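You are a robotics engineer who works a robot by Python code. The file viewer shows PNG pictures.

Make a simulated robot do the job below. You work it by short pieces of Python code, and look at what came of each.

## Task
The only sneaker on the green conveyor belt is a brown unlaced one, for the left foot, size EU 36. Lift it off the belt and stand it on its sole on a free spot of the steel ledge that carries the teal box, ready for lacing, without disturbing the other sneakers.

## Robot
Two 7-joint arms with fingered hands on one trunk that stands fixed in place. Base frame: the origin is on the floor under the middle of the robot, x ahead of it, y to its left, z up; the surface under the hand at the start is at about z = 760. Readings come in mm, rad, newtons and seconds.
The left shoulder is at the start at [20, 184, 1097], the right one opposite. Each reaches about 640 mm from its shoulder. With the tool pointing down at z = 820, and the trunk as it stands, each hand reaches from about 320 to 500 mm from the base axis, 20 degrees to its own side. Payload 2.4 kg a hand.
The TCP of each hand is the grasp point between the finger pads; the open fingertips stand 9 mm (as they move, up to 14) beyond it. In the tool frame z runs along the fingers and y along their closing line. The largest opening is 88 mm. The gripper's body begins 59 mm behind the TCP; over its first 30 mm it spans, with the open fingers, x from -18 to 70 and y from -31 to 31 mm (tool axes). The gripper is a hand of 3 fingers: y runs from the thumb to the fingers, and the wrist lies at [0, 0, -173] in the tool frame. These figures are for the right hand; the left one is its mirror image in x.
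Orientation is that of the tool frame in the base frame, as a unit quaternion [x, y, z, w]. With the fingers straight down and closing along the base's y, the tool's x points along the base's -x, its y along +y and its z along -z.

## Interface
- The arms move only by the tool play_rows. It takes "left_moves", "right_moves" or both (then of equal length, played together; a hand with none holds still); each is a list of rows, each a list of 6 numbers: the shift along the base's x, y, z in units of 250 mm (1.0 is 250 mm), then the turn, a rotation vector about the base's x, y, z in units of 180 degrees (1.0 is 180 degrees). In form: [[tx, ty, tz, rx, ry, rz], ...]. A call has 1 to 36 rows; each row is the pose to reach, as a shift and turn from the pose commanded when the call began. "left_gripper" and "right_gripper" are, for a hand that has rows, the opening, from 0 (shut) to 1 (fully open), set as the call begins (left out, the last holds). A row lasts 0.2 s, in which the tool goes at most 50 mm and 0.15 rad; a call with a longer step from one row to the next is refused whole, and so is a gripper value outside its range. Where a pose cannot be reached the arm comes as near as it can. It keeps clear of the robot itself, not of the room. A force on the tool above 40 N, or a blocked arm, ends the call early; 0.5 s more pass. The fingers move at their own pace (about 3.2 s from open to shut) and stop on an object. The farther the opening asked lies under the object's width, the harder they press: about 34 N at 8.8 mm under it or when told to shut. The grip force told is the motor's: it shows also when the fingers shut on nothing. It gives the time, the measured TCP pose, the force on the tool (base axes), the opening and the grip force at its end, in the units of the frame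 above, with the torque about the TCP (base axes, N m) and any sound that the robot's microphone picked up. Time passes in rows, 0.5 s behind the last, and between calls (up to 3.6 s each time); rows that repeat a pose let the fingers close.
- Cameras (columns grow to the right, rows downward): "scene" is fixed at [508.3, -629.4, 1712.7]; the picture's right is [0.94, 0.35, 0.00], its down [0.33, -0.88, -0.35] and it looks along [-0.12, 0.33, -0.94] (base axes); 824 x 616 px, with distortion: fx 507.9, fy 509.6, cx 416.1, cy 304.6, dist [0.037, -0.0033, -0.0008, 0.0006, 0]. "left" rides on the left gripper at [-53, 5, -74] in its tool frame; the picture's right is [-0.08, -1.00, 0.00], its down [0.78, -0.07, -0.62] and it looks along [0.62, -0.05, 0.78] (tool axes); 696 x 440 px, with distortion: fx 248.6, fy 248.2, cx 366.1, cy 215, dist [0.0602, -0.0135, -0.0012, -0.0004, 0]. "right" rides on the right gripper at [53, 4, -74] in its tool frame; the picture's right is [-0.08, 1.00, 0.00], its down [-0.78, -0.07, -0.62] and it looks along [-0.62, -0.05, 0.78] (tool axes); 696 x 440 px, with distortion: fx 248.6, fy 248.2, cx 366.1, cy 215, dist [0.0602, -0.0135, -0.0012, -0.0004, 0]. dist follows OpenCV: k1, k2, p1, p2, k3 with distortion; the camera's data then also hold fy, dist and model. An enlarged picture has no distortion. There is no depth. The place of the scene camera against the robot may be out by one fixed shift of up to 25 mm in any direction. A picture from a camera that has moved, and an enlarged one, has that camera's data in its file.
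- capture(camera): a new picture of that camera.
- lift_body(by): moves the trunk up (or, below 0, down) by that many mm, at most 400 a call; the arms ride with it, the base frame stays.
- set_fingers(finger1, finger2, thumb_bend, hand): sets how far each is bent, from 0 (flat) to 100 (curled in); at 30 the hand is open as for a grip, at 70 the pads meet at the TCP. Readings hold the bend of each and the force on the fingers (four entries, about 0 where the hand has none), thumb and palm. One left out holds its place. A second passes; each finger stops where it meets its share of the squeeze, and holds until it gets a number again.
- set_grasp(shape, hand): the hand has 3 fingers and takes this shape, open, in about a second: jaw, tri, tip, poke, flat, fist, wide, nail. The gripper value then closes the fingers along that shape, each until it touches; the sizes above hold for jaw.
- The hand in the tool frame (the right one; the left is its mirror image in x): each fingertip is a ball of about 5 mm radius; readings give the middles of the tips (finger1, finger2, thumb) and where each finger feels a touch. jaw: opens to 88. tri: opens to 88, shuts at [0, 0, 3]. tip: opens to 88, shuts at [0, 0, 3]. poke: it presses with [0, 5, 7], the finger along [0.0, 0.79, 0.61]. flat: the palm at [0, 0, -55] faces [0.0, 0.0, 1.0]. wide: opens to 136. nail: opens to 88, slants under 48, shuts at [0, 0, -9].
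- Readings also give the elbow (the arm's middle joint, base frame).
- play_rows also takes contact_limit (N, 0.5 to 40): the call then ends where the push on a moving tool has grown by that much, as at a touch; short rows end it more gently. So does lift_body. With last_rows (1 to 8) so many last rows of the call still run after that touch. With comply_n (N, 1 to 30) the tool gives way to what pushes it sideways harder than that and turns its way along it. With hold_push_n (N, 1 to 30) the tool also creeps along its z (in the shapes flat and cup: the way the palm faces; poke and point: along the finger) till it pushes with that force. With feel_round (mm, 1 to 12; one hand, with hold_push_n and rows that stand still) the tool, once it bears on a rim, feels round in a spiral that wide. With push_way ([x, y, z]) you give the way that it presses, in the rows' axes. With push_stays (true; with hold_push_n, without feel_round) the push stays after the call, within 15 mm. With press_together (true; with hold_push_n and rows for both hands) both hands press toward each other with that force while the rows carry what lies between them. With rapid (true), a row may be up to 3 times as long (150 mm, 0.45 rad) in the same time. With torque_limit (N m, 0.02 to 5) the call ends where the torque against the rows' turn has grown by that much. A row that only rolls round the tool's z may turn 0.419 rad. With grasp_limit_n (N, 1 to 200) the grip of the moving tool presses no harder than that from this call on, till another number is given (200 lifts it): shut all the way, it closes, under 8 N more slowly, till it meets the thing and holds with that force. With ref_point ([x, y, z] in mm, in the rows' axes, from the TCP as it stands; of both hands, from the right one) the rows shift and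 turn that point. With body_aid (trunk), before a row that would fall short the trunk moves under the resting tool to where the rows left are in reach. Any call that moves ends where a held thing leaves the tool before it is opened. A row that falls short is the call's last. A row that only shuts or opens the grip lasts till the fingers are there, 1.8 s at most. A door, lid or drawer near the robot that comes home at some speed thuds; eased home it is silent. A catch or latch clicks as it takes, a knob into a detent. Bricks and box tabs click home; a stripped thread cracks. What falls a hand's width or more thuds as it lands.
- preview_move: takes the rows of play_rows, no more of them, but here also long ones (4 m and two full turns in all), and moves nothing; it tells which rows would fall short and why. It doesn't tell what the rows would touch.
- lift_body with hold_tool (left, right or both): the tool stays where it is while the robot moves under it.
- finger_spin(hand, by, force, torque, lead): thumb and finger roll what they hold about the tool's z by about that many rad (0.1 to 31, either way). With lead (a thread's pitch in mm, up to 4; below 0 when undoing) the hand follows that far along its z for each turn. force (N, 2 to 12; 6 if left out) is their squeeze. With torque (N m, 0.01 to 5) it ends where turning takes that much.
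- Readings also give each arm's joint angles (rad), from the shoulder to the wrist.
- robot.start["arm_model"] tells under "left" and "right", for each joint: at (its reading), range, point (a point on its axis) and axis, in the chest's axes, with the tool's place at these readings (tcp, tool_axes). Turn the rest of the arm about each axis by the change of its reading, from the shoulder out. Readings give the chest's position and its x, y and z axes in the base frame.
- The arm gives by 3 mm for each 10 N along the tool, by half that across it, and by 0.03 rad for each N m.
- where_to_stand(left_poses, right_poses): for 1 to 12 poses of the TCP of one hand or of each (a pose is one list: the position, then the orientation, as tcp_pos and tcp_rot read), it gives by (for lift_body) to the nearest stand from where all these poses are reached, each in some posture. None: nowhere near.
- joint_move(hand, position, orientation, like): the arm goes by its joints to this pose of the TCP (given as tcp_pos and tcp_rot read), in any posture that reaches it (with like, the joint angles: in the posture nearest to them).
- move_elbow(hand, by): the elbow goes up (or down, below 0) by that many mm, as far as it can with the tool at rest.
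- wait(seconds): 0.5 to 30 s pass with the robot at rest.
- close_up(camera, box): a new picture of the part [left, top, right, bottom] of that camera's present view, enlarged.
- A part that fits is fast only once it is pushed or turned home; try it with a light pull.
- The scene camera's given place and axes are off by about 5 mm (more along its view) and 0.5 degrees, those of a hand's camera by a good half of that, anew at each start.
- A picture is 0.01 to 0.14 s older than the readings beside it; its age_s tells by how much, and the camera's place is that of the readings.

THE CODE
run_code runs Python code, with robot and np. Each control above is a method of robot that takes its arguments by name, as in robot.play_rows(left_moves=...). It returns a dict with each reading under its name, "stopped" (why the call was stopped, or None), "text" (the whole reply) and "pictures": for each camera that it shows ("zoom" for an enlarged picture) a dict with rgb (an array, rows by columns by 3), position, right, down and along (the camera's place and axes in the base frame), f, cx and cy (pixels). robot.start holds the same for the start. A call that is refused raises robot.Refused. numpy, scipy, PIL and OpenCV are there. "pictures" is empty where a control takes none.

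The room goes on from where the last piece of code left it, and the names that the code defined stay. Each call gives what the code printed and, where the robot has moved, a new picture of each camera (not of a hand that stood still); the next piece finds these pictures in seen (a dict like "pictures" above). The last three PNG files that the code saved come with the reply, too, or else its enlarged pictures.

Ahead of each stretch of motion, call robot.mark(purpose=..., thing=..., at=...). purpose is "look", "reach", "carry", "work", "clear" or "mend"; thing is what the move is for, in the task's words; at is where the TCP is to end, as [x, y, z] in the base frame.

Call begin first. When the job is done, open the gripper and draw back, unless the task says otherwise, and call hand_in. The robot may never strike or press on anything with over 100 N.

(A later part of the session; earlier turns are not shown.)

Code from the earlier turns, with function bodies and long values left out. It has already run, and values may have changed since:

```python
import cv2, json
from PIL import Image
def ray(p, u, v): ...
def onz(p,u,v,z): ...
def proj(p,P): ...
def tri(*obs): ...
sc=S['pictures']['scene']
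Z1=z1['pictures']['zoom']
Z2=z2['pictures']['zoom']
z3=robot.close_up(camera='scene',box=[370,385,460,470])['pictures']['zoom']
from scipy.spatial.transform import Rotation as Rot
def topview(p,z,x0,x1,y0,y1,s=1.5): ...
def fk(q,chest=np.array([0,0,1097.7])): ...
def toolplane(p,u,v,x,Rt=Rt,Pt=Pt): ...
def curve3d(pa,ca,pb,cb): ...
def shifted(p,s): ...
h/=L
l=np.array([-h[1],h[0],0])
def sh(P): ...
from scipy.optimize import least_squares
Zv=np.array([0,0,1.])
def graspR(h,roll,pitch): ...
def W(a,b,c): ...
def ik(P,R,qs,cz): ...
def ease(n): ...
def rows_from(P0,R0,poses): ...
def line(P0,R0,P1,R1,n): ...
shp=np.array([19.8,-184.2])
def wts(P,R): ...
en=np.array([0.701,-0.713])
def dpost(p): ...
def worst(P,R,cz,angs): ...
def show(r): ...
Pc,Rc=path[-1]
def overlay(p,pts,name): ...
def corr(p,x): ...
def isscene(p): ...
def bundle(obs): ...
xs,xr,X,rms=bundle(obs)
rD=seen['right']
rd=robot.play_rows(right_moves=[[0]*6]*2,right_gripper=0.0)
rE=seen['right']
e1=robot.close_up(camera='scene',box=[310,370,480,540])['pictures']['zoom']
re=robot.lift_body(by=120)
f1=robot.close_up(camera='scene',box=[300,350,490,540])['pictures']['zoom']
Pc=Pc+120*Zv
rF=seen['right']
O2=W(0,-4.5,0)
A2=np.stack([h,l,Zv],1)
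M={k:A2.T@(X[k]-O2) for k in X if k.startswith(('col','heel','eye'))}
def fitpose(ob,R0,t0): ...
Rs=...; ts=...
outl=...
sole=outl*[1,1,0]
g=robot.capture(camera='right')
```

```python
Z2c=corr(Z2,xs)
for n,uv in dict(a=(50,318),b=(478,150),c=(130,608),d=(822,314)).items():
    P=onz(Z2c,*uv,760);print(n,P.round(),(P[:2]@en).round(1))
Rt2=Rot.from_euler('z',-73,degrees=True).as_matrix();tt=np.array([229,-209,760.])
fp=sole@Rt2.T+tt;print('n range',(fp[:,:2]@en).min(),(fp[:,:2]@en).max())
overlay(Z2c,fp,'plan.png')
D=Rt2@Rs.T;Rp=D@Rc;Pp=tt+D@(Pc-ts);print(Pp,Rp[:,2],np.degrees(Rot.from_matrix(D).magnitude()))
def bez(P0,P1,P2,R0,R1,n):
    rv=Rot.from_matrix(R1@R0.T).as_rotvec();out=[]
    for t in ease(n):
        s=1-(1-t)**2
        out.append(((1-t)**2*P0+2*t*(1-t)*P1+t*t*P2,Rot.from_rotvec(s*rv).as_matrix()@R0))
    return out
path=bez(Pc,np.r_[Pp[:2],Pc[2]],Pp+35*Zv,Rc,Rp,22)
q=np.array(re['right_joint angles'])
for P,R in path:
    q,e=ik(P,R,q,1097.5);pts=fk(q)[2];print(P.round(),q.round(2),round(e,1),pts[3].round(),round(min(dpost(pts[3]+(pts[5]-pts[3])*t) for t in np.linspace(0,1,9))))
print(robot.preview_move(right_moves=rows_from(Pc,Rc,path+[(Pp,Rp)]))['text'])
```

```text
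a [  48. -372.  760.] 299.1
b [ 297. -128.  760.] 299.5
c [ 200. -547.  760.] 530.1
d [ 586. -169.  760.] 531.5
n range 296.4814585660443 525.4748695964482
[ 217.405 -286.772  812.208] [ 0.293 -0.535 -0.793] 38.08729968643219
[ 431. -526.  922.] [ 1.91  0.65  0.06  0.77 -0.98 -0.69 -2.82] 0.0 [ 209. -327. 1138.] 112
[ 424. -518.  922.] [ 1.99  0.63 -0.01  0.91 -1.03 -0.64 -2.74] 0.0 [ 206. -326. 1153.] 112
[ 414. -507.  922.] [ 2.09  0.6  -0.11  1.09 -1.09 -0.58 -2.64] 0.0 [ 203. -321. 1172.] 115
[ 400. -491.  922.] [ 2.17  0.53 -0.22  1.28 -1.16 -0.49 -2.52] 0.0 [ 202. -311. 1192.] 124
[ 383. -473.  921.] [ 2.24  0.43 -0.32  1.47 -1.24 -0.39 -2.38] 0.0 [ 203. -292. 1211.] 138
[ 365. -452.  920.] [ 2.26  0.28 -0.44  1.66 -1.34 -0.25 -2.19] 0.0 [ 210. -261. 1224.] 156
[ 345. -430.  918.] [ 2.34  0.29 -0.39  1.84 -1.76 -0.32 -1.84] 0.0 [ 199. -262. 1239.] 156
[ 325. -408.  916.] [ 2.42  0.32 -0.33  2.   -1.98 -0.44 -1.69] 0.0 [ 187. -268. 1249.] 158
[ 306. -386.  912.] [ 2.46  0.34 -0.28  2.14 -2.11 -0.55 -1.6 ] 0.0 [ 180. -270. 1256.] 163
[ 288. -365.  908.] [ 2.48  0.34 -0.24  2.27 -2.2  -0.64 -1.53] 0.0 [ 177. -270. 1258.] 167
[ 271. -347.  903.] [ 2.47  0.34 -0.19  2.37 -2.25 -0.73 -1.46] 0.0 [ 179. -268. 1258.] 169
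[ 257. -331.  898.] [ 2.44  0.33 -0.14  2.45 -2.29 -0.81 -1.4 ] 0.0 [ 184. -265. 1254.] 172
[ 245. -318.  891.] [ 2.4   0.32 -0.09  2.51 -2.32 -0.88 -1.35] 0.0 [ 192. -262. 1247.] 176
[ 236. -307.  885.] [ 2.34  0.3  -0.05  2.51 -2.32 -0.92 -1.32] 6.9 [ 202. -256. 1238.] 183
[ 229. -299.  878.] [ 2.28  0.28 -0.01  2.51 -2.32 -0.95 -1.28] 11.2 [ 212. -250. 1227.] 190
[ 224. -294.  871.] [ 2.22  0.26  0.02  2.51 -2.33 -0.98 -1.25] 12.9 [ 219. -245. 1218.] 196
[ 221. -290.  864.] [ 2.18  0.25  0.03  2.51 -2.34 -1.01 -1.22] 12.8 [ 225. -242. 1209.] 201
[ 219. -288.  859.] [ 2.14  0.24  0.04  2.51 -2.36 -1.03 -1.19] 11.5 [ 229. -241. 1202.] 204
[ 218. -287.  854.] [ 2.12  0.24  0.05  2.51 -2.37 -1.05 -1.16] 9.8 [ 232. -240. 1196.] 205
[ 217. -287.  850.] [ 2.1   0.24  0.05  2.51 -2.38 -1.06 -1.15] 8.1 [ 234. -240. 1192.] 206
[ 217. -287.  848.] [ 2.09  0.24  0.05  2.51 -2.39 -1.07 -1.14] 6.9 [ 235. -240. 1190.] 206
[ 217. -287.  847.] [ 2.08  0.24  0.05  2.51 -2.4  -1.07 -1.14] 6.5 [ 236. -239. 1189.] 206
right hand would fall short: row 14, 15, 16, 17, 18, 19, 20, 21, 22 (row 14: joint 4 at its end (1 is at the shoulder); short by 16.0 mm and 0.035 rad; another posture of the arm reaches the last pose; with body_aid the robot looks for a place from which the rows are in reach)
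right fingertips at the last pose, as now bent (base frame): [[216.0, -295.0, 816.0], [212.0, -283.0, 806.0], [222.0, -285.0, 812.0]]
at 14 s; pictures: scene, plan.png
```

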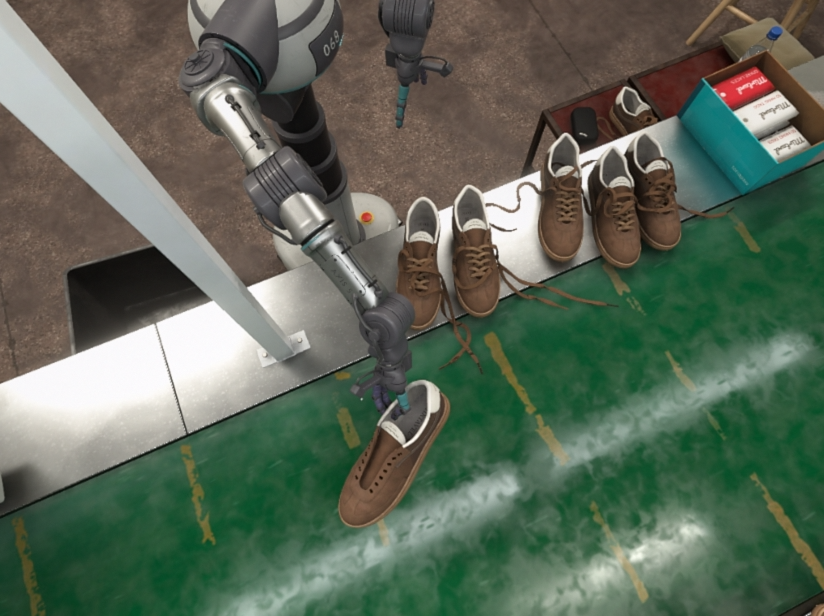

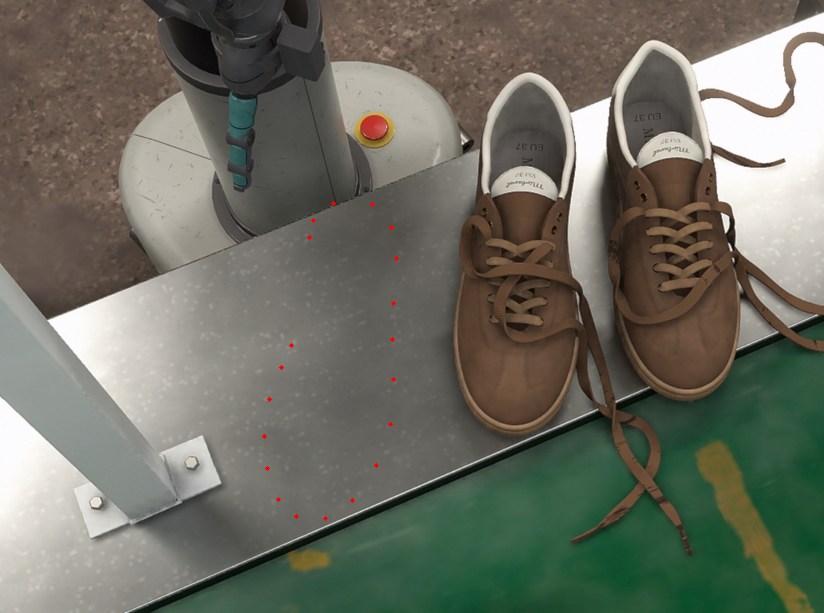

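```python
s1=np.array([onz(Z2c,*uv,782) for uv in [(455,330),(457,370),(470,408),(490,428),(515,435),(545,422),(570,385),(460,280),(462,240)]])
s1=np.vstack([s1,[onz(Z2c,*uv,830) for uv in [(461,235),(480,190),(483,140)]]])
def plan(yaw,tt,ctrl,zend,n=22):
    Rt2=Rot.from_euler('z',yaw,degrees=True).as_matrix();D=Rt2@Rs.T;Rp=D@Rc;Pp=tt+D@(Pc-ts)
    fp=sole@Rt2.T+tt;print('n range',(fp[:,:2]@en).min().round(),(fp[:,:2]@en).max().round(),'Pp',Pp.round(1))
    path=bez(Pc,np.array(ctrl,float),Pp+zend*Zv,Rc,Rp,n)
    q=np.array(re['right_joint angles'])
    for P,R in path:
        q,e=ik(P,R,q,1097.5);pts=fk(q)[2];so=(sole@Rs.T+ts-Pc)@(R@Rc.T).T+P
        d1_=np.linalg.norm(so[:,None,:2]-s1[None,:,:2],axis=2).min()
        print(P.round(),q.round(2),'el',pts[3].round(),'arm-post',round(min(dpost(pts[3]+(pts[5]-pts[3])*t) for t in np.linspace(0,1,9))),'cam-post',round(dpost(P+R@[70,0,-70])),'shoe-post',round(min(dpost(x) for x in so)),'shoe-s1',round(d1_),'zmin',so[:,2].min().round())
    print(robot.preview_move(right_moves=rows_from(Pc,Rc,path+[(Pp,Rp)]))['text'])
    overlay(Z2c,fp,'plan.png')
    return path,Pp,Rp,Rt2
tt=np.array([241,-205,760.])
path,Pp,Rp,Rt2=plan(-77,tt,[275,-400,885],24)
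```

```text
n range 301.0 523.0 Pp [ 224.  -281.8  812.2]
[ 431. -527.  922.] [ 1.9   0.65  0.06  0.75 -0.97 -0.7  -2.83] el [ 210. -327. 1135.] arm-post 112 cam-post 196 shoe-post 245 shoe-s1 133 zmin 850.0
[ 427. -523.  920.] [ 1.95  0.64  0.02  0.85 -1.01 -0.66 -2.78] el [ 207. -327. 1145.] arm-post 111 cam-post 191 shoe-post 239 shoe-s1 126 zmin 850.0
[ 419. -516.  919.] [ 2.02  0.63 -0.05  0.98 -1.05 -0.61 -2.72] el [ 205. -326. 1158.] arm-post 111 cam-post 184 shoe-post 230 shoe-s1 115 zmin 849.0
[ 409. -508.  916.] [ 2.09  0.6  -0.13  1.12 -1.11 -0.55 -2.64] el [ 203. -322. 1172.] arm-post 114 cam-post 173 shoe-post 218 shoe-s1 100 zmin 848.0
[ 396. -497.  913.] [ 2.15  0.55 -0.22  1.27 -1.17 -0.47 -2.55] el [ 202. -314. 1186.] arm-post 120 cam-post 161 shoe-post 203 shoe-s1 83 zmin 847.0
[ 382. -484.  909.] [ 2.19  0.47 -0.31  1.42 -1.25 -0.38 -2.43] el [ 204. -301. 1199.] arm-post 131 cam-post 147 shoe-post 186 shoe-s1 65 zmin 845.0
[ 366. -470.  904.] [ 2.2   0.36 -0.42  1.57 -1.34 -0.26 -2.27] el [ 212. -278. 1208.] arm-post 145 cam-post 132 shoe-post 167 shoe-s1 48 zmin 842.0
[ 350. -454.  899.] [ 2.25  0.35 -0.41  1.71 -1.71 -0.28 -1.94] el [ 208. -275. 1217.] arm-post 145 cam-post 118 shoe-post 148 shoe-s1 33 zmin 839.0
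[ 333. -437.  894.] [ 2.3   0.4  -0.34  1.84 -1.97 -0.4  -1.78] el [ 198. -285. 1225.] arm-post 142 cam-post 106 shoe-post 129 shoe-s1 15 zmin 835.0
[ 317. -420.  888.] [ 2.34  0.43 -0.3   1.97 -2.11 -0.5  -1.69] el [ 192. -290. 1229.] arm-post 142 cam-post 97 shoe-post 111 shoe-s1 10 zmin 831.0
[ 302. -402.  882.] [ 2.35  0.44 -0.27  2.08 -2.21 -0.6  -1.62] el [ 189. -293. 1230.] arm-post 144 cam-post 93 shoe-post 95 shoe-s1 11 zmin 826.0
[ 287. -385.  876.] [ 2.34  0.45 -0.23  2.17 -2.28 -0.69 -1.56] el [ 190. -293. 1229.] arm-post 145 cam-post 94 shoe-post 80 shoe-s1 11 zmin 821.0
[ 274. -368.  870.] [ 2.32  0.44 -0.19  2.25 -2.32 -0.77 -1.5 ] el [ 194. -291. 1225.] arm-post 147 cam-post 99 shoe-post 70 shoe-s1 19 zmin 816.0
[ 263. -352.  864.] [ 2.29  0.43 -0.14  2.32 -2.35 -0.84 -1.44] el [ 199. -288. 1220.] arm-post 151 cam-post 103 shoe-post 63 shoe-s1 26 zmin 810.0
[ 253. -337.  858.] [ 2.24  0.42 -0.09  2.37 -2.36 -0.91 -1.39] el [ 206. -283. 1213.] arm-post 157 cam-post 109 shoe-post 57 shoe-s1 27 zmin 805.0
[ 245. -323.  853.] [ 2.2   0.4  -0.04  2.41 -2.36 -0.97 -1.34] el [ 213. -278. 1206.] arm-post 164 cam-post 116 shoe-post 56 shoe-s1 36 zmin 800.0
[ 238. -311.  848.] [ 2.15  0.37  0.01  2.43 -2.35 -1.02 -1.29] el [ 220. -271. 1199.] arm-post 171 cam-post 123 shoe-post 54 shoe-s1 37 zmin 796.0
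[ 233. -301.  844.] [ 2.11  0.35  0.05  2.45 -2.34 -1.06 -1.25] el [ 226. -266. 1192.] arm-post 179 cam-post 131 shoe-post 55 shoe-s1 38 zmin 792.0
[ 229. -292.  841.] [ 2.08  0.33  0.09  2.46 -2.32 -1.09 -1.22] el [ 230. -260. 1186.] arm-post 185 cam-post 137 shoe-post 57 shoe-s1 41 zmin 788.0
[ 226. -287.  838.] [ 2.06  0.32  0.11  2.46 -2.31 -1.11 -1.2 ] el [ 234. -256. 1182.] arm-post 190 cam-post 142 shoe-post 59 shoe-s1 42 zmin 786.0
[ 225. -283.  837.] [ 2.04  0.31  0.13  2.46 -2.31 -1.12 -1.19] el [ 235. -254. 1179.] arm-post 193 cam-post 145 shoe-post 60 shoe-s1 41 zmin 784.0
[ 224. -282.  836.] [ 2.04  0.31  0.13  2.47 -2.3  -1.13 -1.19] el [ 236. -253. 1178.] arm-post 194 cam-post 146 shoe-post 60 shoe-s1 41 zmin 784.0
every row is in reach
right fingertips at the last pose, as now bent (base frame): [[222.0, -290.0, 816.0], [219.0, -278.0, 806.0], [229.0, -281.0, 812.0]]
at 14 s; pictures: scene, plan.png
```

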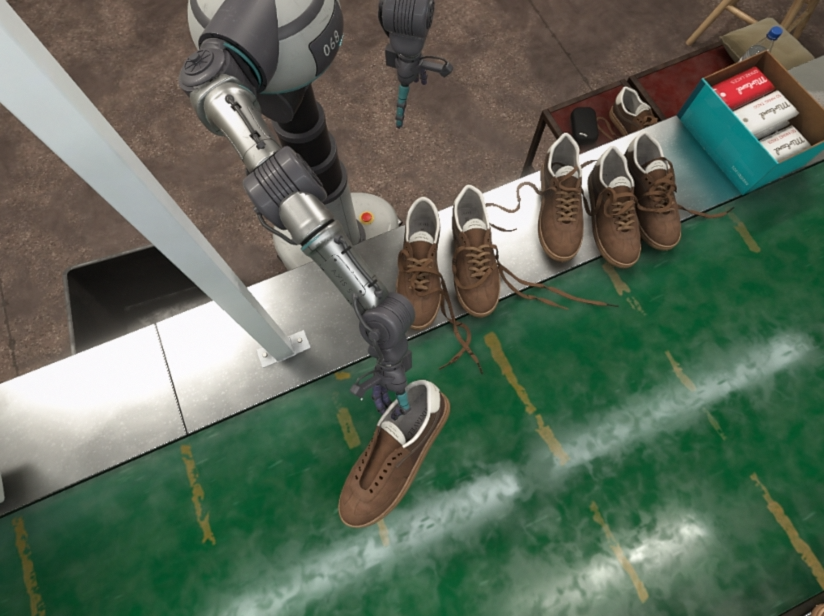

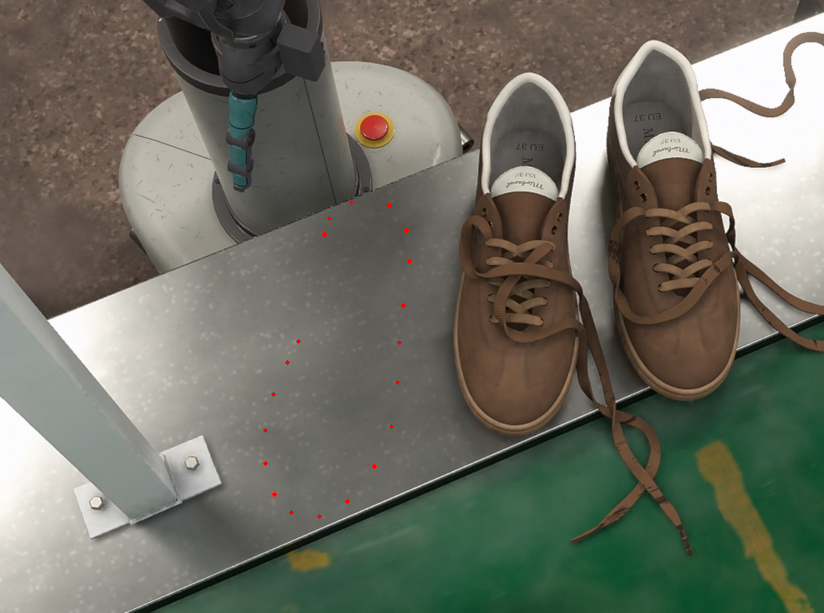

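```python
import io,contextlib
buf=io.StringIO()
with contextlib.redirect_stdout(buf):
    path,Pp,Rp,Rt2=plan(-77,tt,[255,-425,888],24)
txt=buf.getvalue();print('\n'.join(x[x.find('arm-post'):] if 'arm-post' in x else x for x in txt.split('\n')))
if 'every row is in reach' in txt:
    robot.mark(purpose='carry',thing='brown unlaced sneaker, to a free spot of the steel ledge',at=[float(x) for x in Pp.round()])
    rg=robot.play_rows(right_moves=rows_from(Pc,Rc,path))
    show(rg)
    if rg['stopped'] is None:Pc,Rc=path[-1]
    g1=robot.close_up(camera='scene',box=[260,200,460,390])['pictures']['zoom']
    Image.fromarray(g1['rgb']).save('g1.png')
    gl=robot.close_up(camera='left',box=[436,0,696,230])['pictures']['zoom']
    Image.fromarray(gl['rgb']).save('gl.png')
```

```text
n range 301.0 523.0 Pp [ 224.  -281.8  812.2]
arm-post 112 cam-post 196 shoe-post 245 shoe-s1 133 zmin 850.0
arm-post 110 cam-post 191 shoe-post 239 shoe-s1 127 zmin 850.0
arm-post 109 cam-post 183 shoe-post 230 shoe-s1 116 zmin 850.0
arm-post 111 cam-post 172 shoe-post 217 shoe-s1 102 zmin 849.0
arm-post 115 cam-post 159 shoe-post 201 shoe-s1 87 zmin 847.0
arm-post 124 cam-post 143 shoe-post 183 shoe-s1 72 zmin 846.0
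arm-post 137 cam-post 127 shoe-post 163 shoe-s1 57 zmin 843.0
arm-post 137 cam-post 111 shoe-post 143 shoe-s1 42 zmin 840.0
arm-post 135 cam-post 96 shoe-post 123 shoe-s1 29 zmin 837.0
arm-post 134 cam-post 84 shoe-post 103 shoe-s1 24 zmin 833.0
arm-post 139 cam-post 78 shoe-post 86 shoe-s1 25 zmin 828.0
arm-post 148 cam-post 79 shoe-post 72 shoe-s1 26 zmin 823.0
arm-post 160 cam-post 84 shoe-post 59 shoe-s1 33 zmin 817.0
arm-post 175 cam-post 90 shoe-post 53 shoe-s1 35 zmin 812.0
arm-post 185 cam-post 97 shoe-post 48 shoe-s1 37 zmin 806.0
arm-post 188 cam-post 107 shoe-post 47 shoe-s1 41 zmin 801.0
arm-post 192 cam-post 117 shoe-post 49 shoe-s1 43 zmin 796.0
arm-post 195 cam-post 126 shoe-post 50 shoe-s1 42 zmin 792.0
arm-post 199 cam-post 134 shoe-post 54 shoe-s1 43 zmin 789.0
arm-post 201 cam-post 141 shoe-post 57 shoe-s1 43 zmin 786.0
arm-post 203 cam-post 144 shoe-post 60 shoe-s1 42 zmin 785.0
arm-post 203 cam-post 146 shoe-post 60 shoe-s1 41 zmin 784.0
every row is in reach
right fingertips at the last pose, as now bent (base frame): [[222.0, -290.0, 816.0], [219.0, -278.0, 806.0], [229.0, -281.0, 812.0]]

stopped None
time 19.7
right_tcp_pos [224.8, -280.8, 837.1]
right_tcp_rot [0.753, -0.573, 0.286, 0.151]
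right_wrist_force [-0.3, 0.4, -1.8]
right_moment [0.09, 0.12, 0.02]
right_grip_width 4.1
right_finger_force 34.1
right_bend [73.0, 72.0, 68.0]
right_finger forces [16.4, 15.0, 0.0, 0.0, 34.2, 0.8]
right_fingertips [[8.8, 0.3, 0.7], [-7.9, 2.8, 1.5], [-0.2, -7.9, 1.7]]
right_joint angles [2.037, 0.349, 0.164, 2.47, -2.293, -1.168, -1.225]
right_elbow [234.7, -260.4, 1178.7]
chest position [0.2, -0.8, 1097.1]
left_tcp_pos [274.6, -32.0, 1014.2]
* right_touch [[6.1, -1.8, 3.1], [-7.9, 1.3, 2.8], [1.0, -4.9, 0.7]]
* right joints allow a turn about the tool's z of [5.061, -1.92]
at 20 s; pictures: scene, right, plan.png, g1.png, gl.png
```

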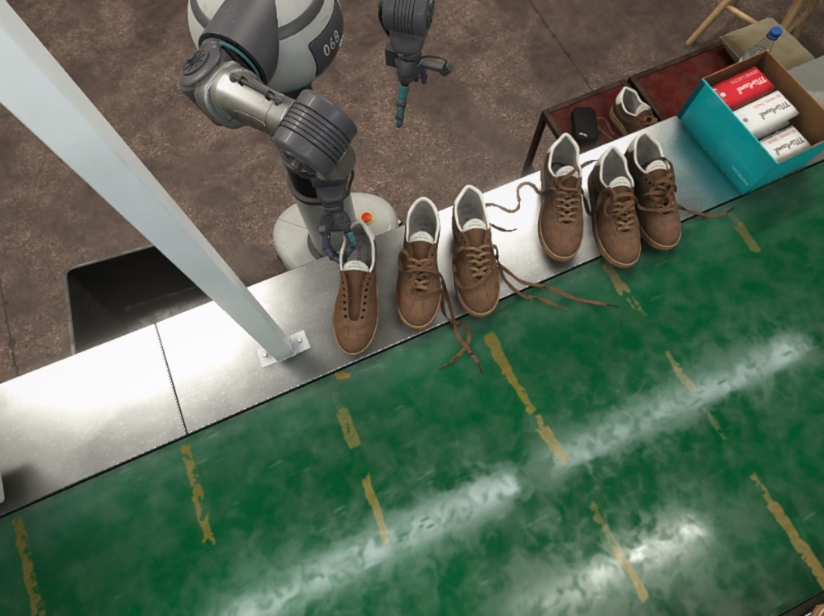

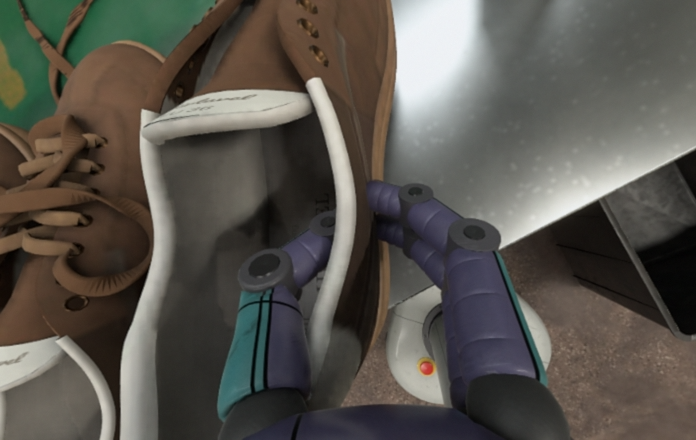

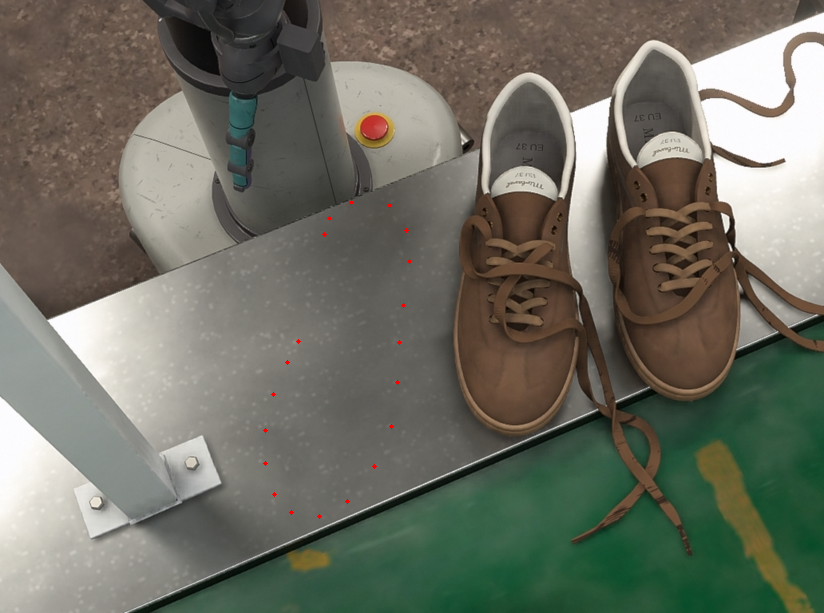

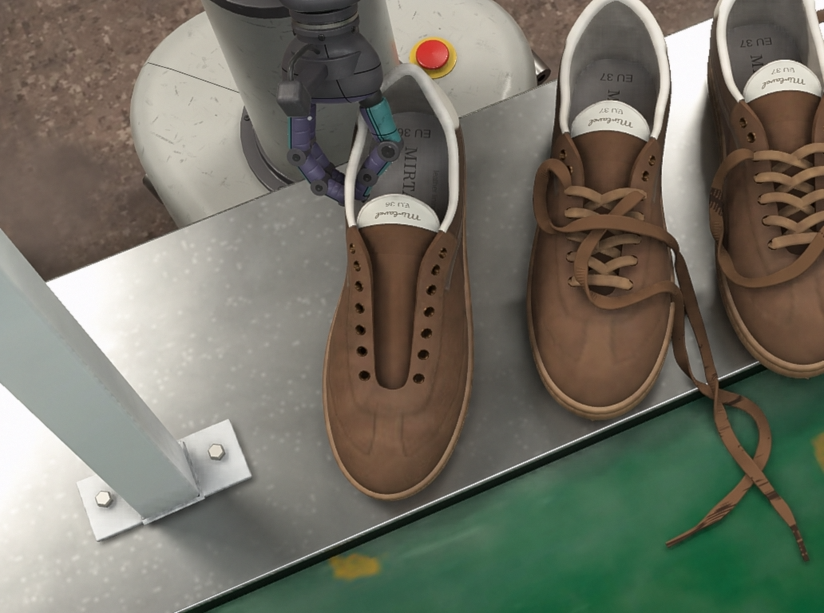

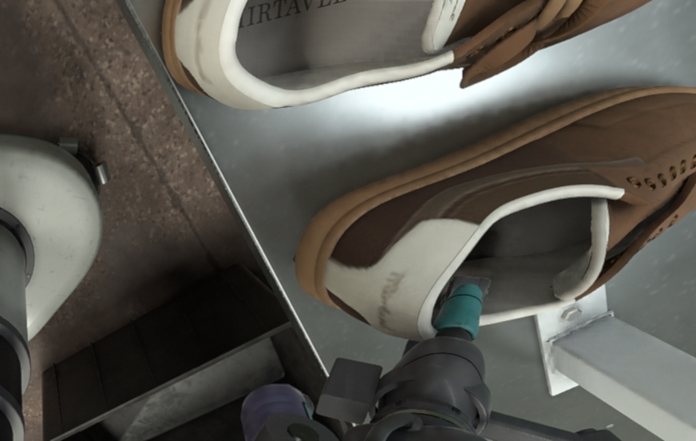

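```python
rG=seen['right']
Rs2,ts2=fitpose([('colL',rG,314,80),('colR',rG,149,111),('eye6',rG,318,56),('eye5',rG,309,29),('colL',g1,352,226),('colR',g1,443,231),('heel',g1,409,68),('eye0',g1,364,376),('eye1',g1,363,352),('eye2',g1,361,329),('eye3',g1,359,308)],Rt2,tt+24*Zv)
so=sole@Rs2.T+ts2;print(so.round())
Pm=np.array(rg['right_tcp_pos']);pin=Rs2.T@(Pm-ts2);print('pinch in shoe',pin,'before',Rs.T@(np.array(re['right_tcp_pos'])-ts))
print('level TCP',tt+Rt2@pin)
overlay(gl,[Rs2@M[k]+ts2 for k in M],'gl.png')
```

```text
yaw,pitch,roll [-70.   11.7  -1.9] origin [ 232.6 -200.4  803. ] rms 0.56
[[ 314. -424.  754.]
 [ 295. -431.  755.]
 [ 278. -425.  757.]
 [ 260. -409.  762.]
 [ 248. -388.  767.]
 [ 239. -362.  773.]
 [ 236. -337.  778.]
 [ 235. -318.  781.]
 [ 208. -236.  799.]
 [ 204. -222.  802.]
 [ 213. -203.  805.]
 [ 240. -192.  804.]
 [ 262. -203.  799.]
 [ 276. -224.  794.]
 [ 289. -258.  787.]
 [ 301. -285.  781.]
 [ 315. -312.  774.]
 [ 327. -344.  767.]
 [ 331. -375.  761.]
 [ 326. -405.  756.]]
pinch in shoe [ 64.536 -36.435  46.885] before [ 70.119 -33.262  51.474]
level TCP [ 220.016 -276.078  806.885]
at 20 s; pictures: gl.png
```

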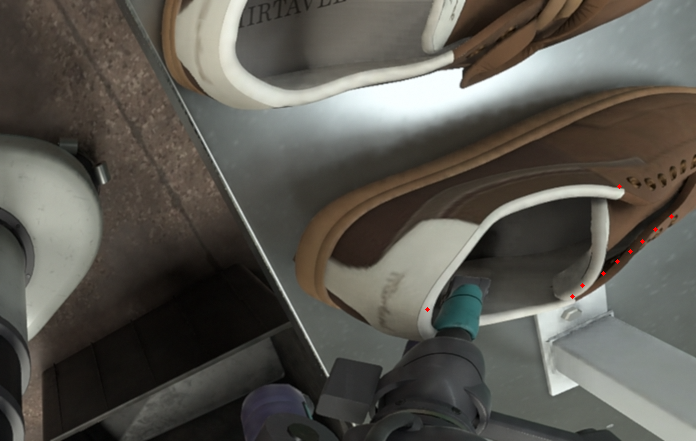

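```python
Pd=np.array([221,-283,805.]);Rd=Rot.from_euler('z',-2,degrees=True).as_matrix()@Rc
rows=rows_from(Pc,Rc,line(Pc,Rc,Pd,Rd,10))
pv=robot.preview_move(right_moves=rows)['text'];print(pv)
if 'every row is in reach' in pv:
    robot.mark(purpose='carry',thing='brown unlaced sneaker, onto its sole on the steel ledge',at=[221.,-283.,808.])
    rh=robot.play_rows(right_moves=rows,contact_limit=4)
    show(rh)
    h1=robot.close_up(camera='scene',box=[260,200,460,390])['pictures']['zoom']
    hl=robot.close_up(camera='left',box=[436,0,696,230])['pictures']['zoom']
```

```text
every row is in reach
right fingertips at the last pose, as now bent (base frame): [[221.0, -290.0, 810.0], [217.0, -278.0, 799.0], [228.0, -282.0, 805.0]]
stopped stopped in row 10 (right hand): the force on the tool changed by as much as was asked; the commanded pose now lies on the row's line, as far along as the tool got
time 22.3
right_tcp_pos [221.2, -280.9, 808.9]
right_tcp_rot [0.743, -0.583, 0.288, 0.159]
right_wrist_force [-0.5, 0.2, 0.4]
right_moment [-0.11, 0.01, 0.0]
right_grip_width 4.0
right_finger_force 34.5
right_bend [73.0, 71.0, 68.0]
right_finger forces [18.0, 13.9, 0.0, 0.0, 32.4, 0.0]
right_fingertips [[8.4, 1.9, 1.2], [-8.6, 4.5, 2.0], [-0.2, -5.7, 0.8]]
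right_joint angles [1.885, 0.323, 0.178, 2.375, -2.316, -1.192, -1.154]
right_elbow [242.5, -255.1, 1145.8]
chest position [0.0, -0.6, 1097.1]
left_tcp_pos [274.4, -31.8, 1014.3]
* right_touch [[6.2, -0.5, 2.4], [-8.4, 0.5, 3.0], [0.1, -3.8, 0.6]]
* right joints allow a turn about the tool's z of [5.061, -1.745]
* stopped in row 10 (right hand) the force on the tool changed by as much as was asked; the commanded pose now lies on the row's line, as far along as the tool got
at 22 s; pictures: scene, right, 080_zoom.png, 081_zoom.png
```

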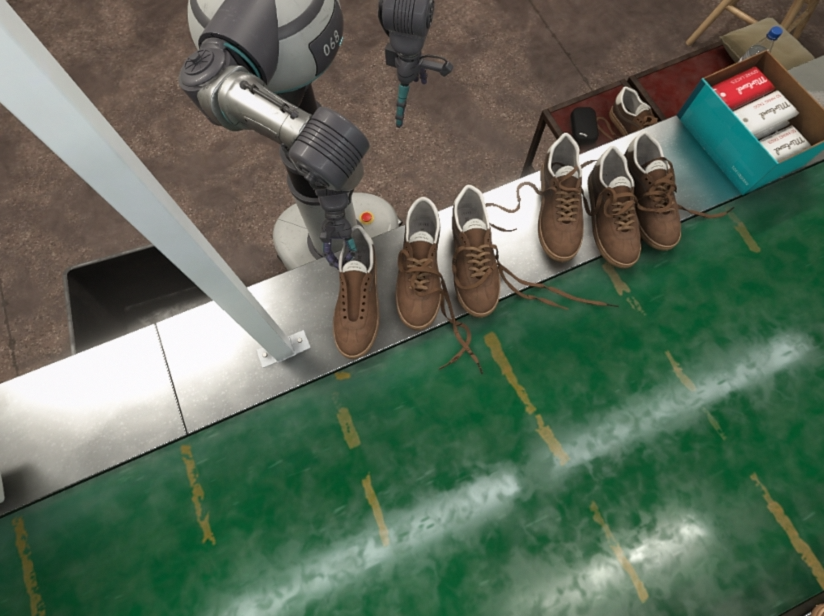

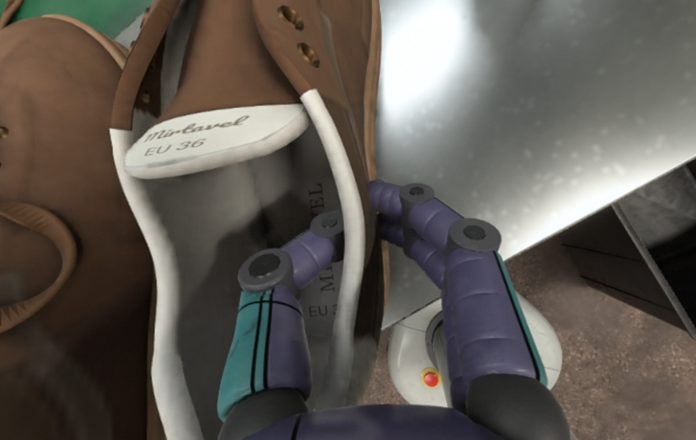

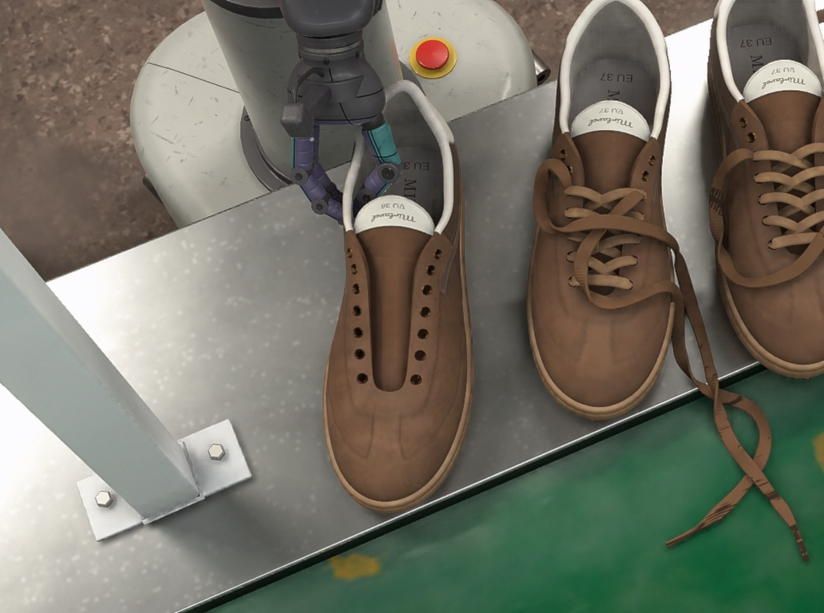

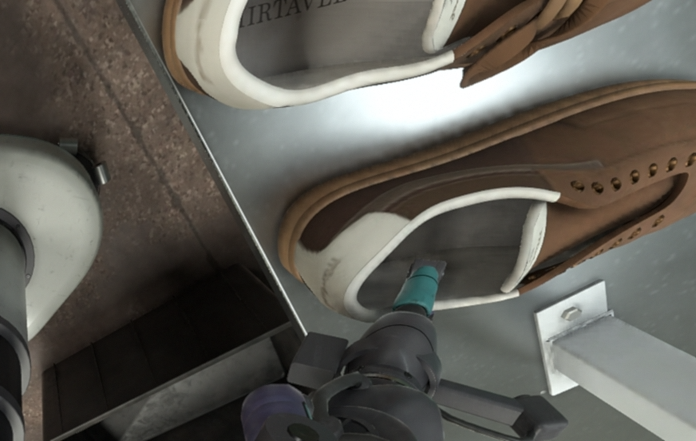

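```python
rH=seen['right']
Rs3,ts3=fitpose([('colL',rH,308,92),('colR',rH,120,130),('eye6',rH,308,55),('eye5',rH,292,17),('colL',h1,349,231),('colR',h1,439,232),('heel',h1,403,85),('eye0',h1,362,378),('eye1',h1,361,355),('eye2',h1,359,332),('eye3',h1,357,311)],Rt2,tt)
so=sole@Rs3.T+ts3;print((so[:,:2]@en).min(),(so[:,:2]@en).max(),so[:,2].min(),so[:,2].max())
Pc=np.array(rh['right_tcp_pos']);Rc=Rot.from_quat(rh['right_tcp_rot']).as_matrix()
h3=Rs3[:,0]*[1,1,0];h3/=np.linalg.norm(h3);l3=np.array([-h3[1],h3[0],0])
def s3(P):return (Rs3.T@(P-ts3)).round()
hp=dict(thumb=[0,-24,3],tdip=[0,-28,-17],tpip=[0,-33,-37],f1=[8,24,4],f2=[-8,24,4],palm1=[-18,-25,-59],box=[-45,-12,-90])
for n,t in hp.items():print(n,s3(Pc+Rc@t))
print('tool z in shoe',Rs3.T@Rc[:,2])
for name,P1,P2,R2 in [('a',Pc-14*h3+35*Zv,Pc+130*Zv+10*h3,graspR(h3,-3,0)),('b',Pc-16*h3+50*Zv,Pc+140*Zv+15*h3,graspR(h3,0,0))]:
    rv=Rot.from_matrix(R2@Rc.T).as_rotvec();pth=[]
    for t in ease(14):pth.append(((1-t)**2*Pc+2*t*(1-t)*P1+t*t*P2,Rot.from_rotvec(t*rv).as_matrix()@Rc))
    for P,R in pth:print(name,P.round(),'wd',np.linalg.norm(P-173*R[:,2]-np.r_[shp,1097]).round(),'thumb',s3(P+R@hp['thumb']),s3(P+R@hp['tpip']),'palm',s3(P+R@hp['palm1']),'f',s3(P+R@hp['f2']))
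    print(robot.preview_move(right_moves=rows_from(Pc,Rc,pth))['text'])
```

```text
yaw,pitch,roll [-68.2  -1.3   0.5] origin [ 231.1 -209.4  758.5] rms 0.51
299.5822503238227 535.7479877881689 758.2324008154919 763.9280302151667
thumb [ 68. -11.  49.]
tdip [57. -8. 65.]
tpip [45. -3. 82.]
f1 [ 70. -60.  49.]
f2 [ 57. -58.  39.]
palm1 [17. -8. 88.]
box [-25. -18.  95.]
tool z in shoe [ 0.604  0.006 -0.797]
a [ 221. -281.  810.] wd 220.0 thumb [ 68. -11.  50.] [45. -3. 83.] palm [17. -8. 89.] f [ 57. -58.  40.]
a [ 221. -280.  813.] wd 217.0 thumb [ 67. -11.  52.] [45. -3. 86.] palm [17. -8. 93.] f [ 56. -58.  43.]
a [ 220. -278.  817.] wd 212.0 thumb [ 65. -11.  57.] [45. -3. 91.] palm [17. -8. 99.] f [ 54. -58.  48.]
a [ 220. -277.  824.] wd 207.0 thumb [ 64. -11.  63.] [45. -2. 99.] palm [ 18.  -8. 108.] f [ 53. -58.  56.]
a [ 219. -276.  834.] wd 203.0 thumb [ 63. -11.  72.] [ 46.  -2. 109.] palm [ 20.  -8. 120.] f [ 52. -58.  66.]
a [ 219. -276.  845.] wd 199.0 thumb [ 62. -11.  83.] [ 48.  -2. 121.] palm [ 23.  -8. 134.] f [ 52. -58.  78.]
a [ 220. -277.  859.] wd 199.0 thumb [ 63. -11.  97.] [ 51.  -1. 135.] palm [ 27.  -8. 150.] f [ 52. -58.  93.]
a [ 220. -278.  874.] wd 201.0 thumb [ 64. -11. 111.] [ 55.  -1. 150.] palm [ 32.  -7. 167.] f [ 54. -58. 109.]
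a [ 221. -280.  890.] wd 207.0 thumb [ 67. -11. 127.] [ 60.  -0. 166.] palm [ 39.  -7. 185.] f [ 57. -58. 126.]
a [ 222. -283.  905.] wd 215.0 thumb [ 69. -10. 142.] [ 65.   0. 181.] palm [ 45.  -6. 201.] f [ 60. -58. 142.]
a [ 223. -286.  919.] wd 223.0 thumb [ 72. -10. 155.] [ 70.   1. 194.] palm [ 51.  -6. 216.] f [ 63. -58. 156.]
a [ 224. -288.  930.] wd 231.0 thumb [ 74. -10. 165.] [ 74.   1. 205.] palm [ 56.  -6. 227.] f [ 66. -58. 167.]
a [ 225. -290.  937.] wd 236.0 thumb [ 76. -10. 172.] [ 77.   1. 212.] palm [ 59.  -6. 234.] f [ 68. -58. 174.]
a [ 225. -290.  939.] wd 237.0 thumb [ 77. -10. 175.] [ 77.   1. 214.] palm [ 60.  -5. 237.] f [ 69. -58. 177.]
every row is in reach
right fingertips at the last pose, as now bent (base frame): [[226.0, -300.0, 936.0], [218.0, -286.0, 936.0], [230.0, -290.0, 936.0]]
b [ 221. -281.  810.] wd 219.0 thumb [ 68. -11.  50.] [45. -3. 83.] palm [17. -8. 89.] f [ 57. -58.  41.]
b [ 221. -280.  814.] wd 216.0 thumb [ 67. -11.  54.] [45. -3. 87.] palm [16. -8. 94.] f [ 56. -58.  45.]
b [ 220. -278.  820.] wd 210.0 thumb [ 65. -11.  60.] [44. -3. 94.] palm [ 17.  -9. 102.] f [ 54. -58.  51.]
b [ 220. -277.  829.] wd 203.0 thumb [ 64. -11.  69.] [ 45.  -3. 104.] palm [ 17.  -9. 114.] f [ 53. -58.  61.]
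b [ 219. -276.  840.] wd 197.0 thumb [ 63. -11.  80.] [ 46.  -3. 116.] palm [ 19.  -9. 127.] f [ 52. -58.  73.]
b [ 219. -276.  854.] wd 193.0 thumb [ 62. -11.  93.] [ 48.  -2. 130.] palm [ 22.  -9. 143.] f [ 52. -58.  87.]
b [ 220. -277.  869.] wd 192.0 thumb [ 63. -11. 107.] [ 52.  -2. 146.] palm [ 27.  -9. 161.] f [ 53. -58. 102.]
b [ 220. -279.  885.] wd 195.0 thumb [ 65. -11. 123.] [ 56.  -2. 162.] palm [ 33.  -9. 179.] f [ 56. -58. 119.]
b [ 222. -282.  901.] wd 201.0 thumb [ 68. -10. 139.] [ 62.  -2. 178.] palm [ 40.  -9. 197.] f [ 59. -58. 136.]
b [ 223. -286.  916.] wd 210.0 thumb [ 72. -10. 154.] [ 68.  -1. 194.] palm [ 48.  -9. 214.] f [ 63. -58. 152.]
b [ 224. -289.  930.] wd 220.0 thumb [ 76. -10. 167.] [ 74.  -1. 207.] palm [ 55.  -9. 228.] f [ 67. -58. 166.]
b [ 226. -292.  940.] wd 228.0 thumb [ 79. -10. 177.] [ 79.  -1. 217.] palm [ 60.  -9. 239.] f [ 71. -58. 176.]
b [ 226. -294.  947.] wd 234.0 thumb [ 81. -10. 183.] [ 82.  -1. 223.] palm [ 64.  -8. 246.] f [ 73. -58. 183.]
b [ 227. -295.  949.] wd 236.0 thumb [ 82. -10. 186.] [ 83.  -1. 226.] palm [ 65.  -8. 248.] f [ 74. -58. 185.]
every row is in reach
right fingertips at the last pose, as now bent (base frame): [[228.0, -305.0, 946.0], [220.0, -291.0, 945.0], [232.0, -294.0, 946.0]]
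at 22 s; pictures: scene
```

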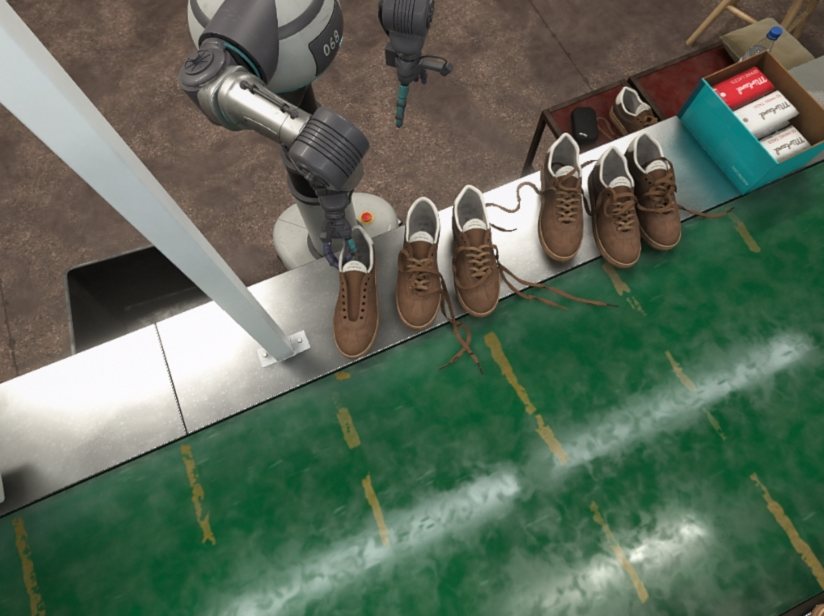

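```python
P1=Pc-22*h3+35*Zv;P2=Pc+140*Zv-5*h3;R2=graspR(h3,-5,0)
rv=Rot.from_matrix(R2@Rc.T).as_rotvec();pth=[]
for t in ease(14):pth.append(((1-t)**2*Pc+2*t*(1-t)*P1+t*t*P2,Rot.from_rotvec((1-(1-t)**1.6)*rv).as_matrix()@Rc))
for P,R in pth:print(P.round(),'wd',np.linalg.norm(P-173*R[:,2]-np.r_[shp,1097]).round(),'thumb',s3(P+R@hp['thumb']),s3(P+R@hp['tpip']))
rows=rows_from(Pc,Rc,pth)
pv=robot.preview_move(right_moves=rows)['text'];print(pv)
if 'every row is in reach' in pv:
    robot.mark(purpose='clear',thing='brown unlaced sneaker on the steel ledge',at=[float(x) for x in P2.round()])
    ri=robot.play_rows(right_moves=[[0]*6],right_gripper=0.45)
    print(ri['stopped'],ri['right_grip_width'],ri['right_finger forces'],ri['right_wrist_force'])
    if ri['stopped'] is None and ri['right_grip_width']>25 and max(ri['right_finger forces'])<1:
        rj=robot.play_rows(right_moves=rows)
        show(rj)
    j1=robot.close_up(camera='scene',box=[230,170,530,395])['pictures']['zoom']
    jl=robot.close_up(camera='left',box=[436,0,696,230])['pictures']['zoom']
```

```text
[ 221. -280.  810.] wd 220.0 thumb [ 68. -11.  50.] [45. -3. 83.]
[ 220. -279.  813.] wd 216.0 thumb [ 66. -11.  52.] [44. -3. 86.]
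[ 220. -277.  817.] wd 212.0 thumb [ 64. -11.  57.] [44. -2. 91.]
[ 219. -274.  825.] wd 208.0 thumb [ 61. -11.  63.] [44. -2. 99.]
[ 218. -272.  834.] wd 205.0 thumb [ 58. -11.  72.] [ 44.  -1. 110.]
[ 217. -270.  847.] wd 205.0 thumb [ 56. -11.  84.] [ 45.  -1. 122.]
[ 217. -270.  861.] wd 207.0 thumb [ 54. -11.  98.] [ 47.   0. 137.]
[ 217. -269.  878.] wd 211.0 thumb [ 54. -11. 114.] [ 50.   1. 153.]
[ 217. -270.  895.] wd 216.0 thumb [ 55. -11. 131.] [ 52.   1. 170.]
[ 217. -272.  912.] wd 221.0 thumb [ 56. -11. 147.] [ 56.   2. 186.]
[ 218. -273.  927.] wd 225.0 thumb [ 58. -11. 162.] [ 58.   2. 201.]
[ 219. -275.  939.] wd 229.0 thumb [ 60. -10. 174.] [ 61.   2. 213.]
[ 219. -276.  946.] wd 231.0 thumb [ 61. -10. 181.] [ 62.   2. 220.]
[ 219. -276.  949.] wd 232.0 thumb [ 62. -10. 184.] [ 63.   2. 223.]
every row is in reach
right fingertips at the last pose, as now bent (base frame): [[220.0, -286.0, 946.0], [213.0, -272.0, 946.0], [225.0, -276.0, 946.0]]
None 39.7 [0.1, 0.1, 0.0, 0.0, 0.0, 0.0] [-0.1, -1.1, -0.1]
stopped None
time 27.6
right_tcp_pos [219.6, -277.9, 948.3]
right_tcp_rot [0.826, -0.562, -0.029, 0.035]
right_wrist_force [-0.2, 0.7, 0.4]
right_moment [0.0, 0.0, 0.02]
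right_grip_width 39.7
right_finger_force 0.2
right_bend [52.0, 52.0, 52.0]
right_finger forces [0.1, 0.1, 0.0, 0.0, 0.1, 0.0]
right_fingertips [[7.7, 24.7, 2.6], [-8.0, 25.4, 2.8], [0.9, -26.1, 3.0]]
right_joint angles [2.932, 0.67, -0.138, 2.318, -0.974, -0.833, -3.011]
right_elbow [86.0, -336.7, 1274.9]
chest position [0.1, -0.7, 1097.0]
left_tcp_pos [274.5, -31.9, 1014.4]
* right joints allow a turn about the tool's z of [6.283, -0.175]
at 28 s; pictures: scene, right, 089_zoom.png, 090_zoom.png
```

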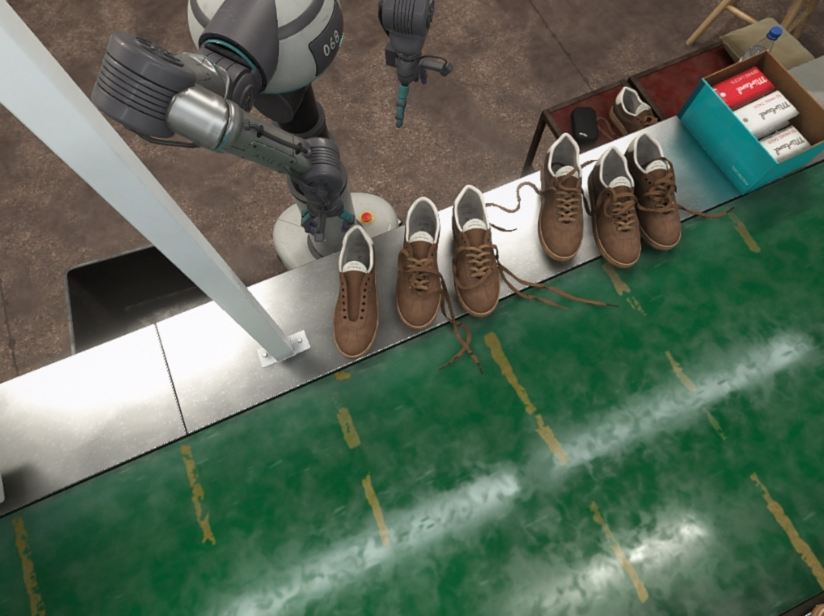

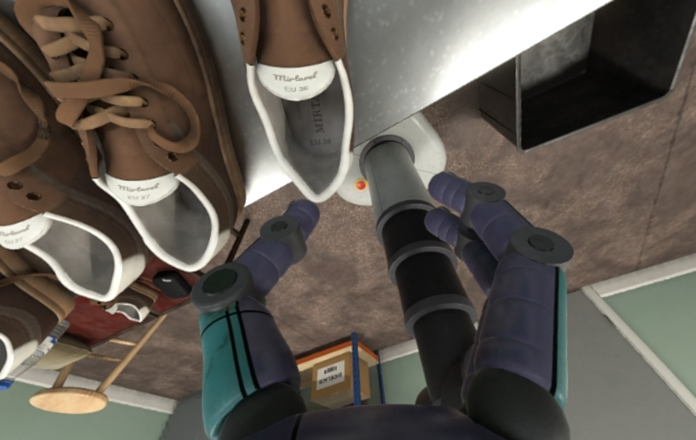

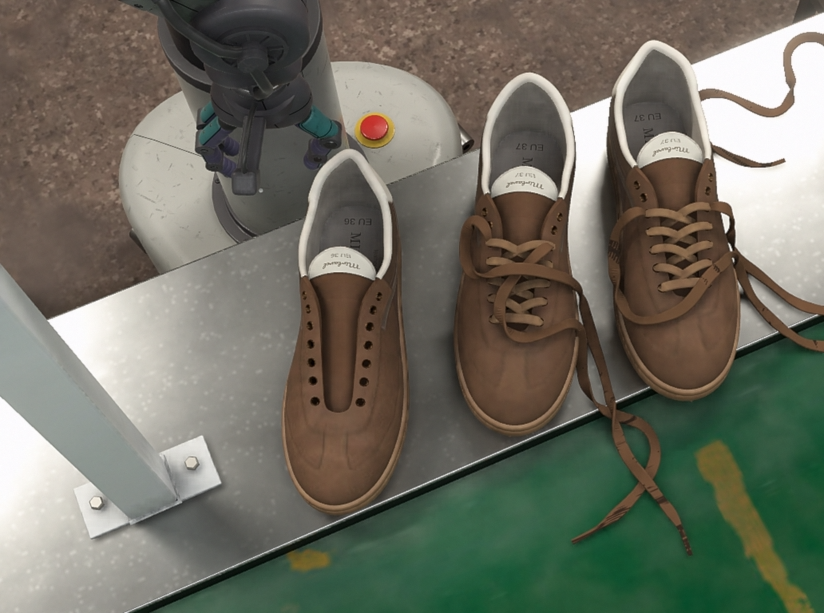

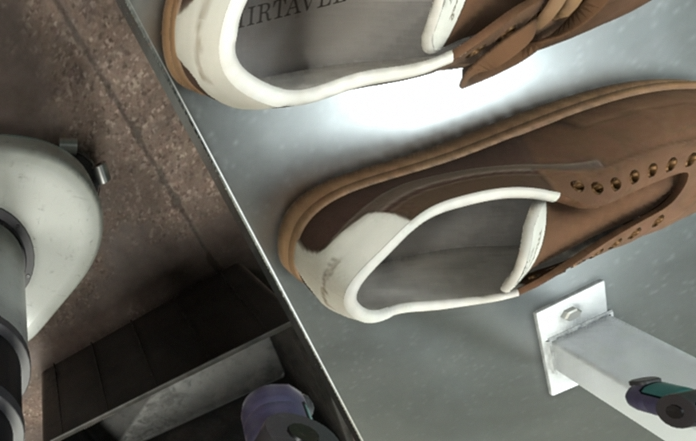

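```python
a=cv2.GaussianBlur(sc['rgb'],(3,3),0).astype(int);b=cv2.GaussianBlur(seen['scene']['rgb'],(3,3),0).astype(int)
Image.fromarray(np.clip(np.abs(a-b)*3,0,255).astype('uint8')).save('diff.png')
```

```text
at 28 s; pictures: diff.png
```

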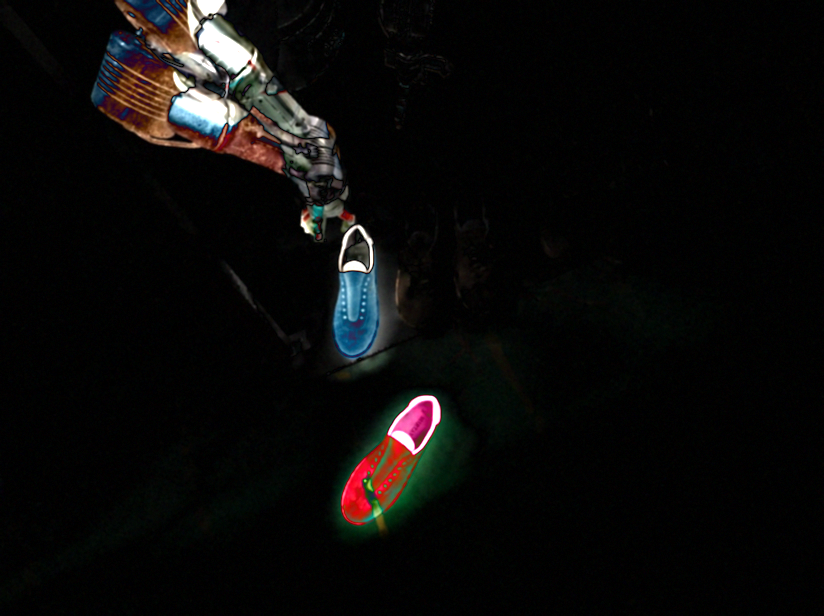

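Request:
hand_in()

```text
Handed in.
```

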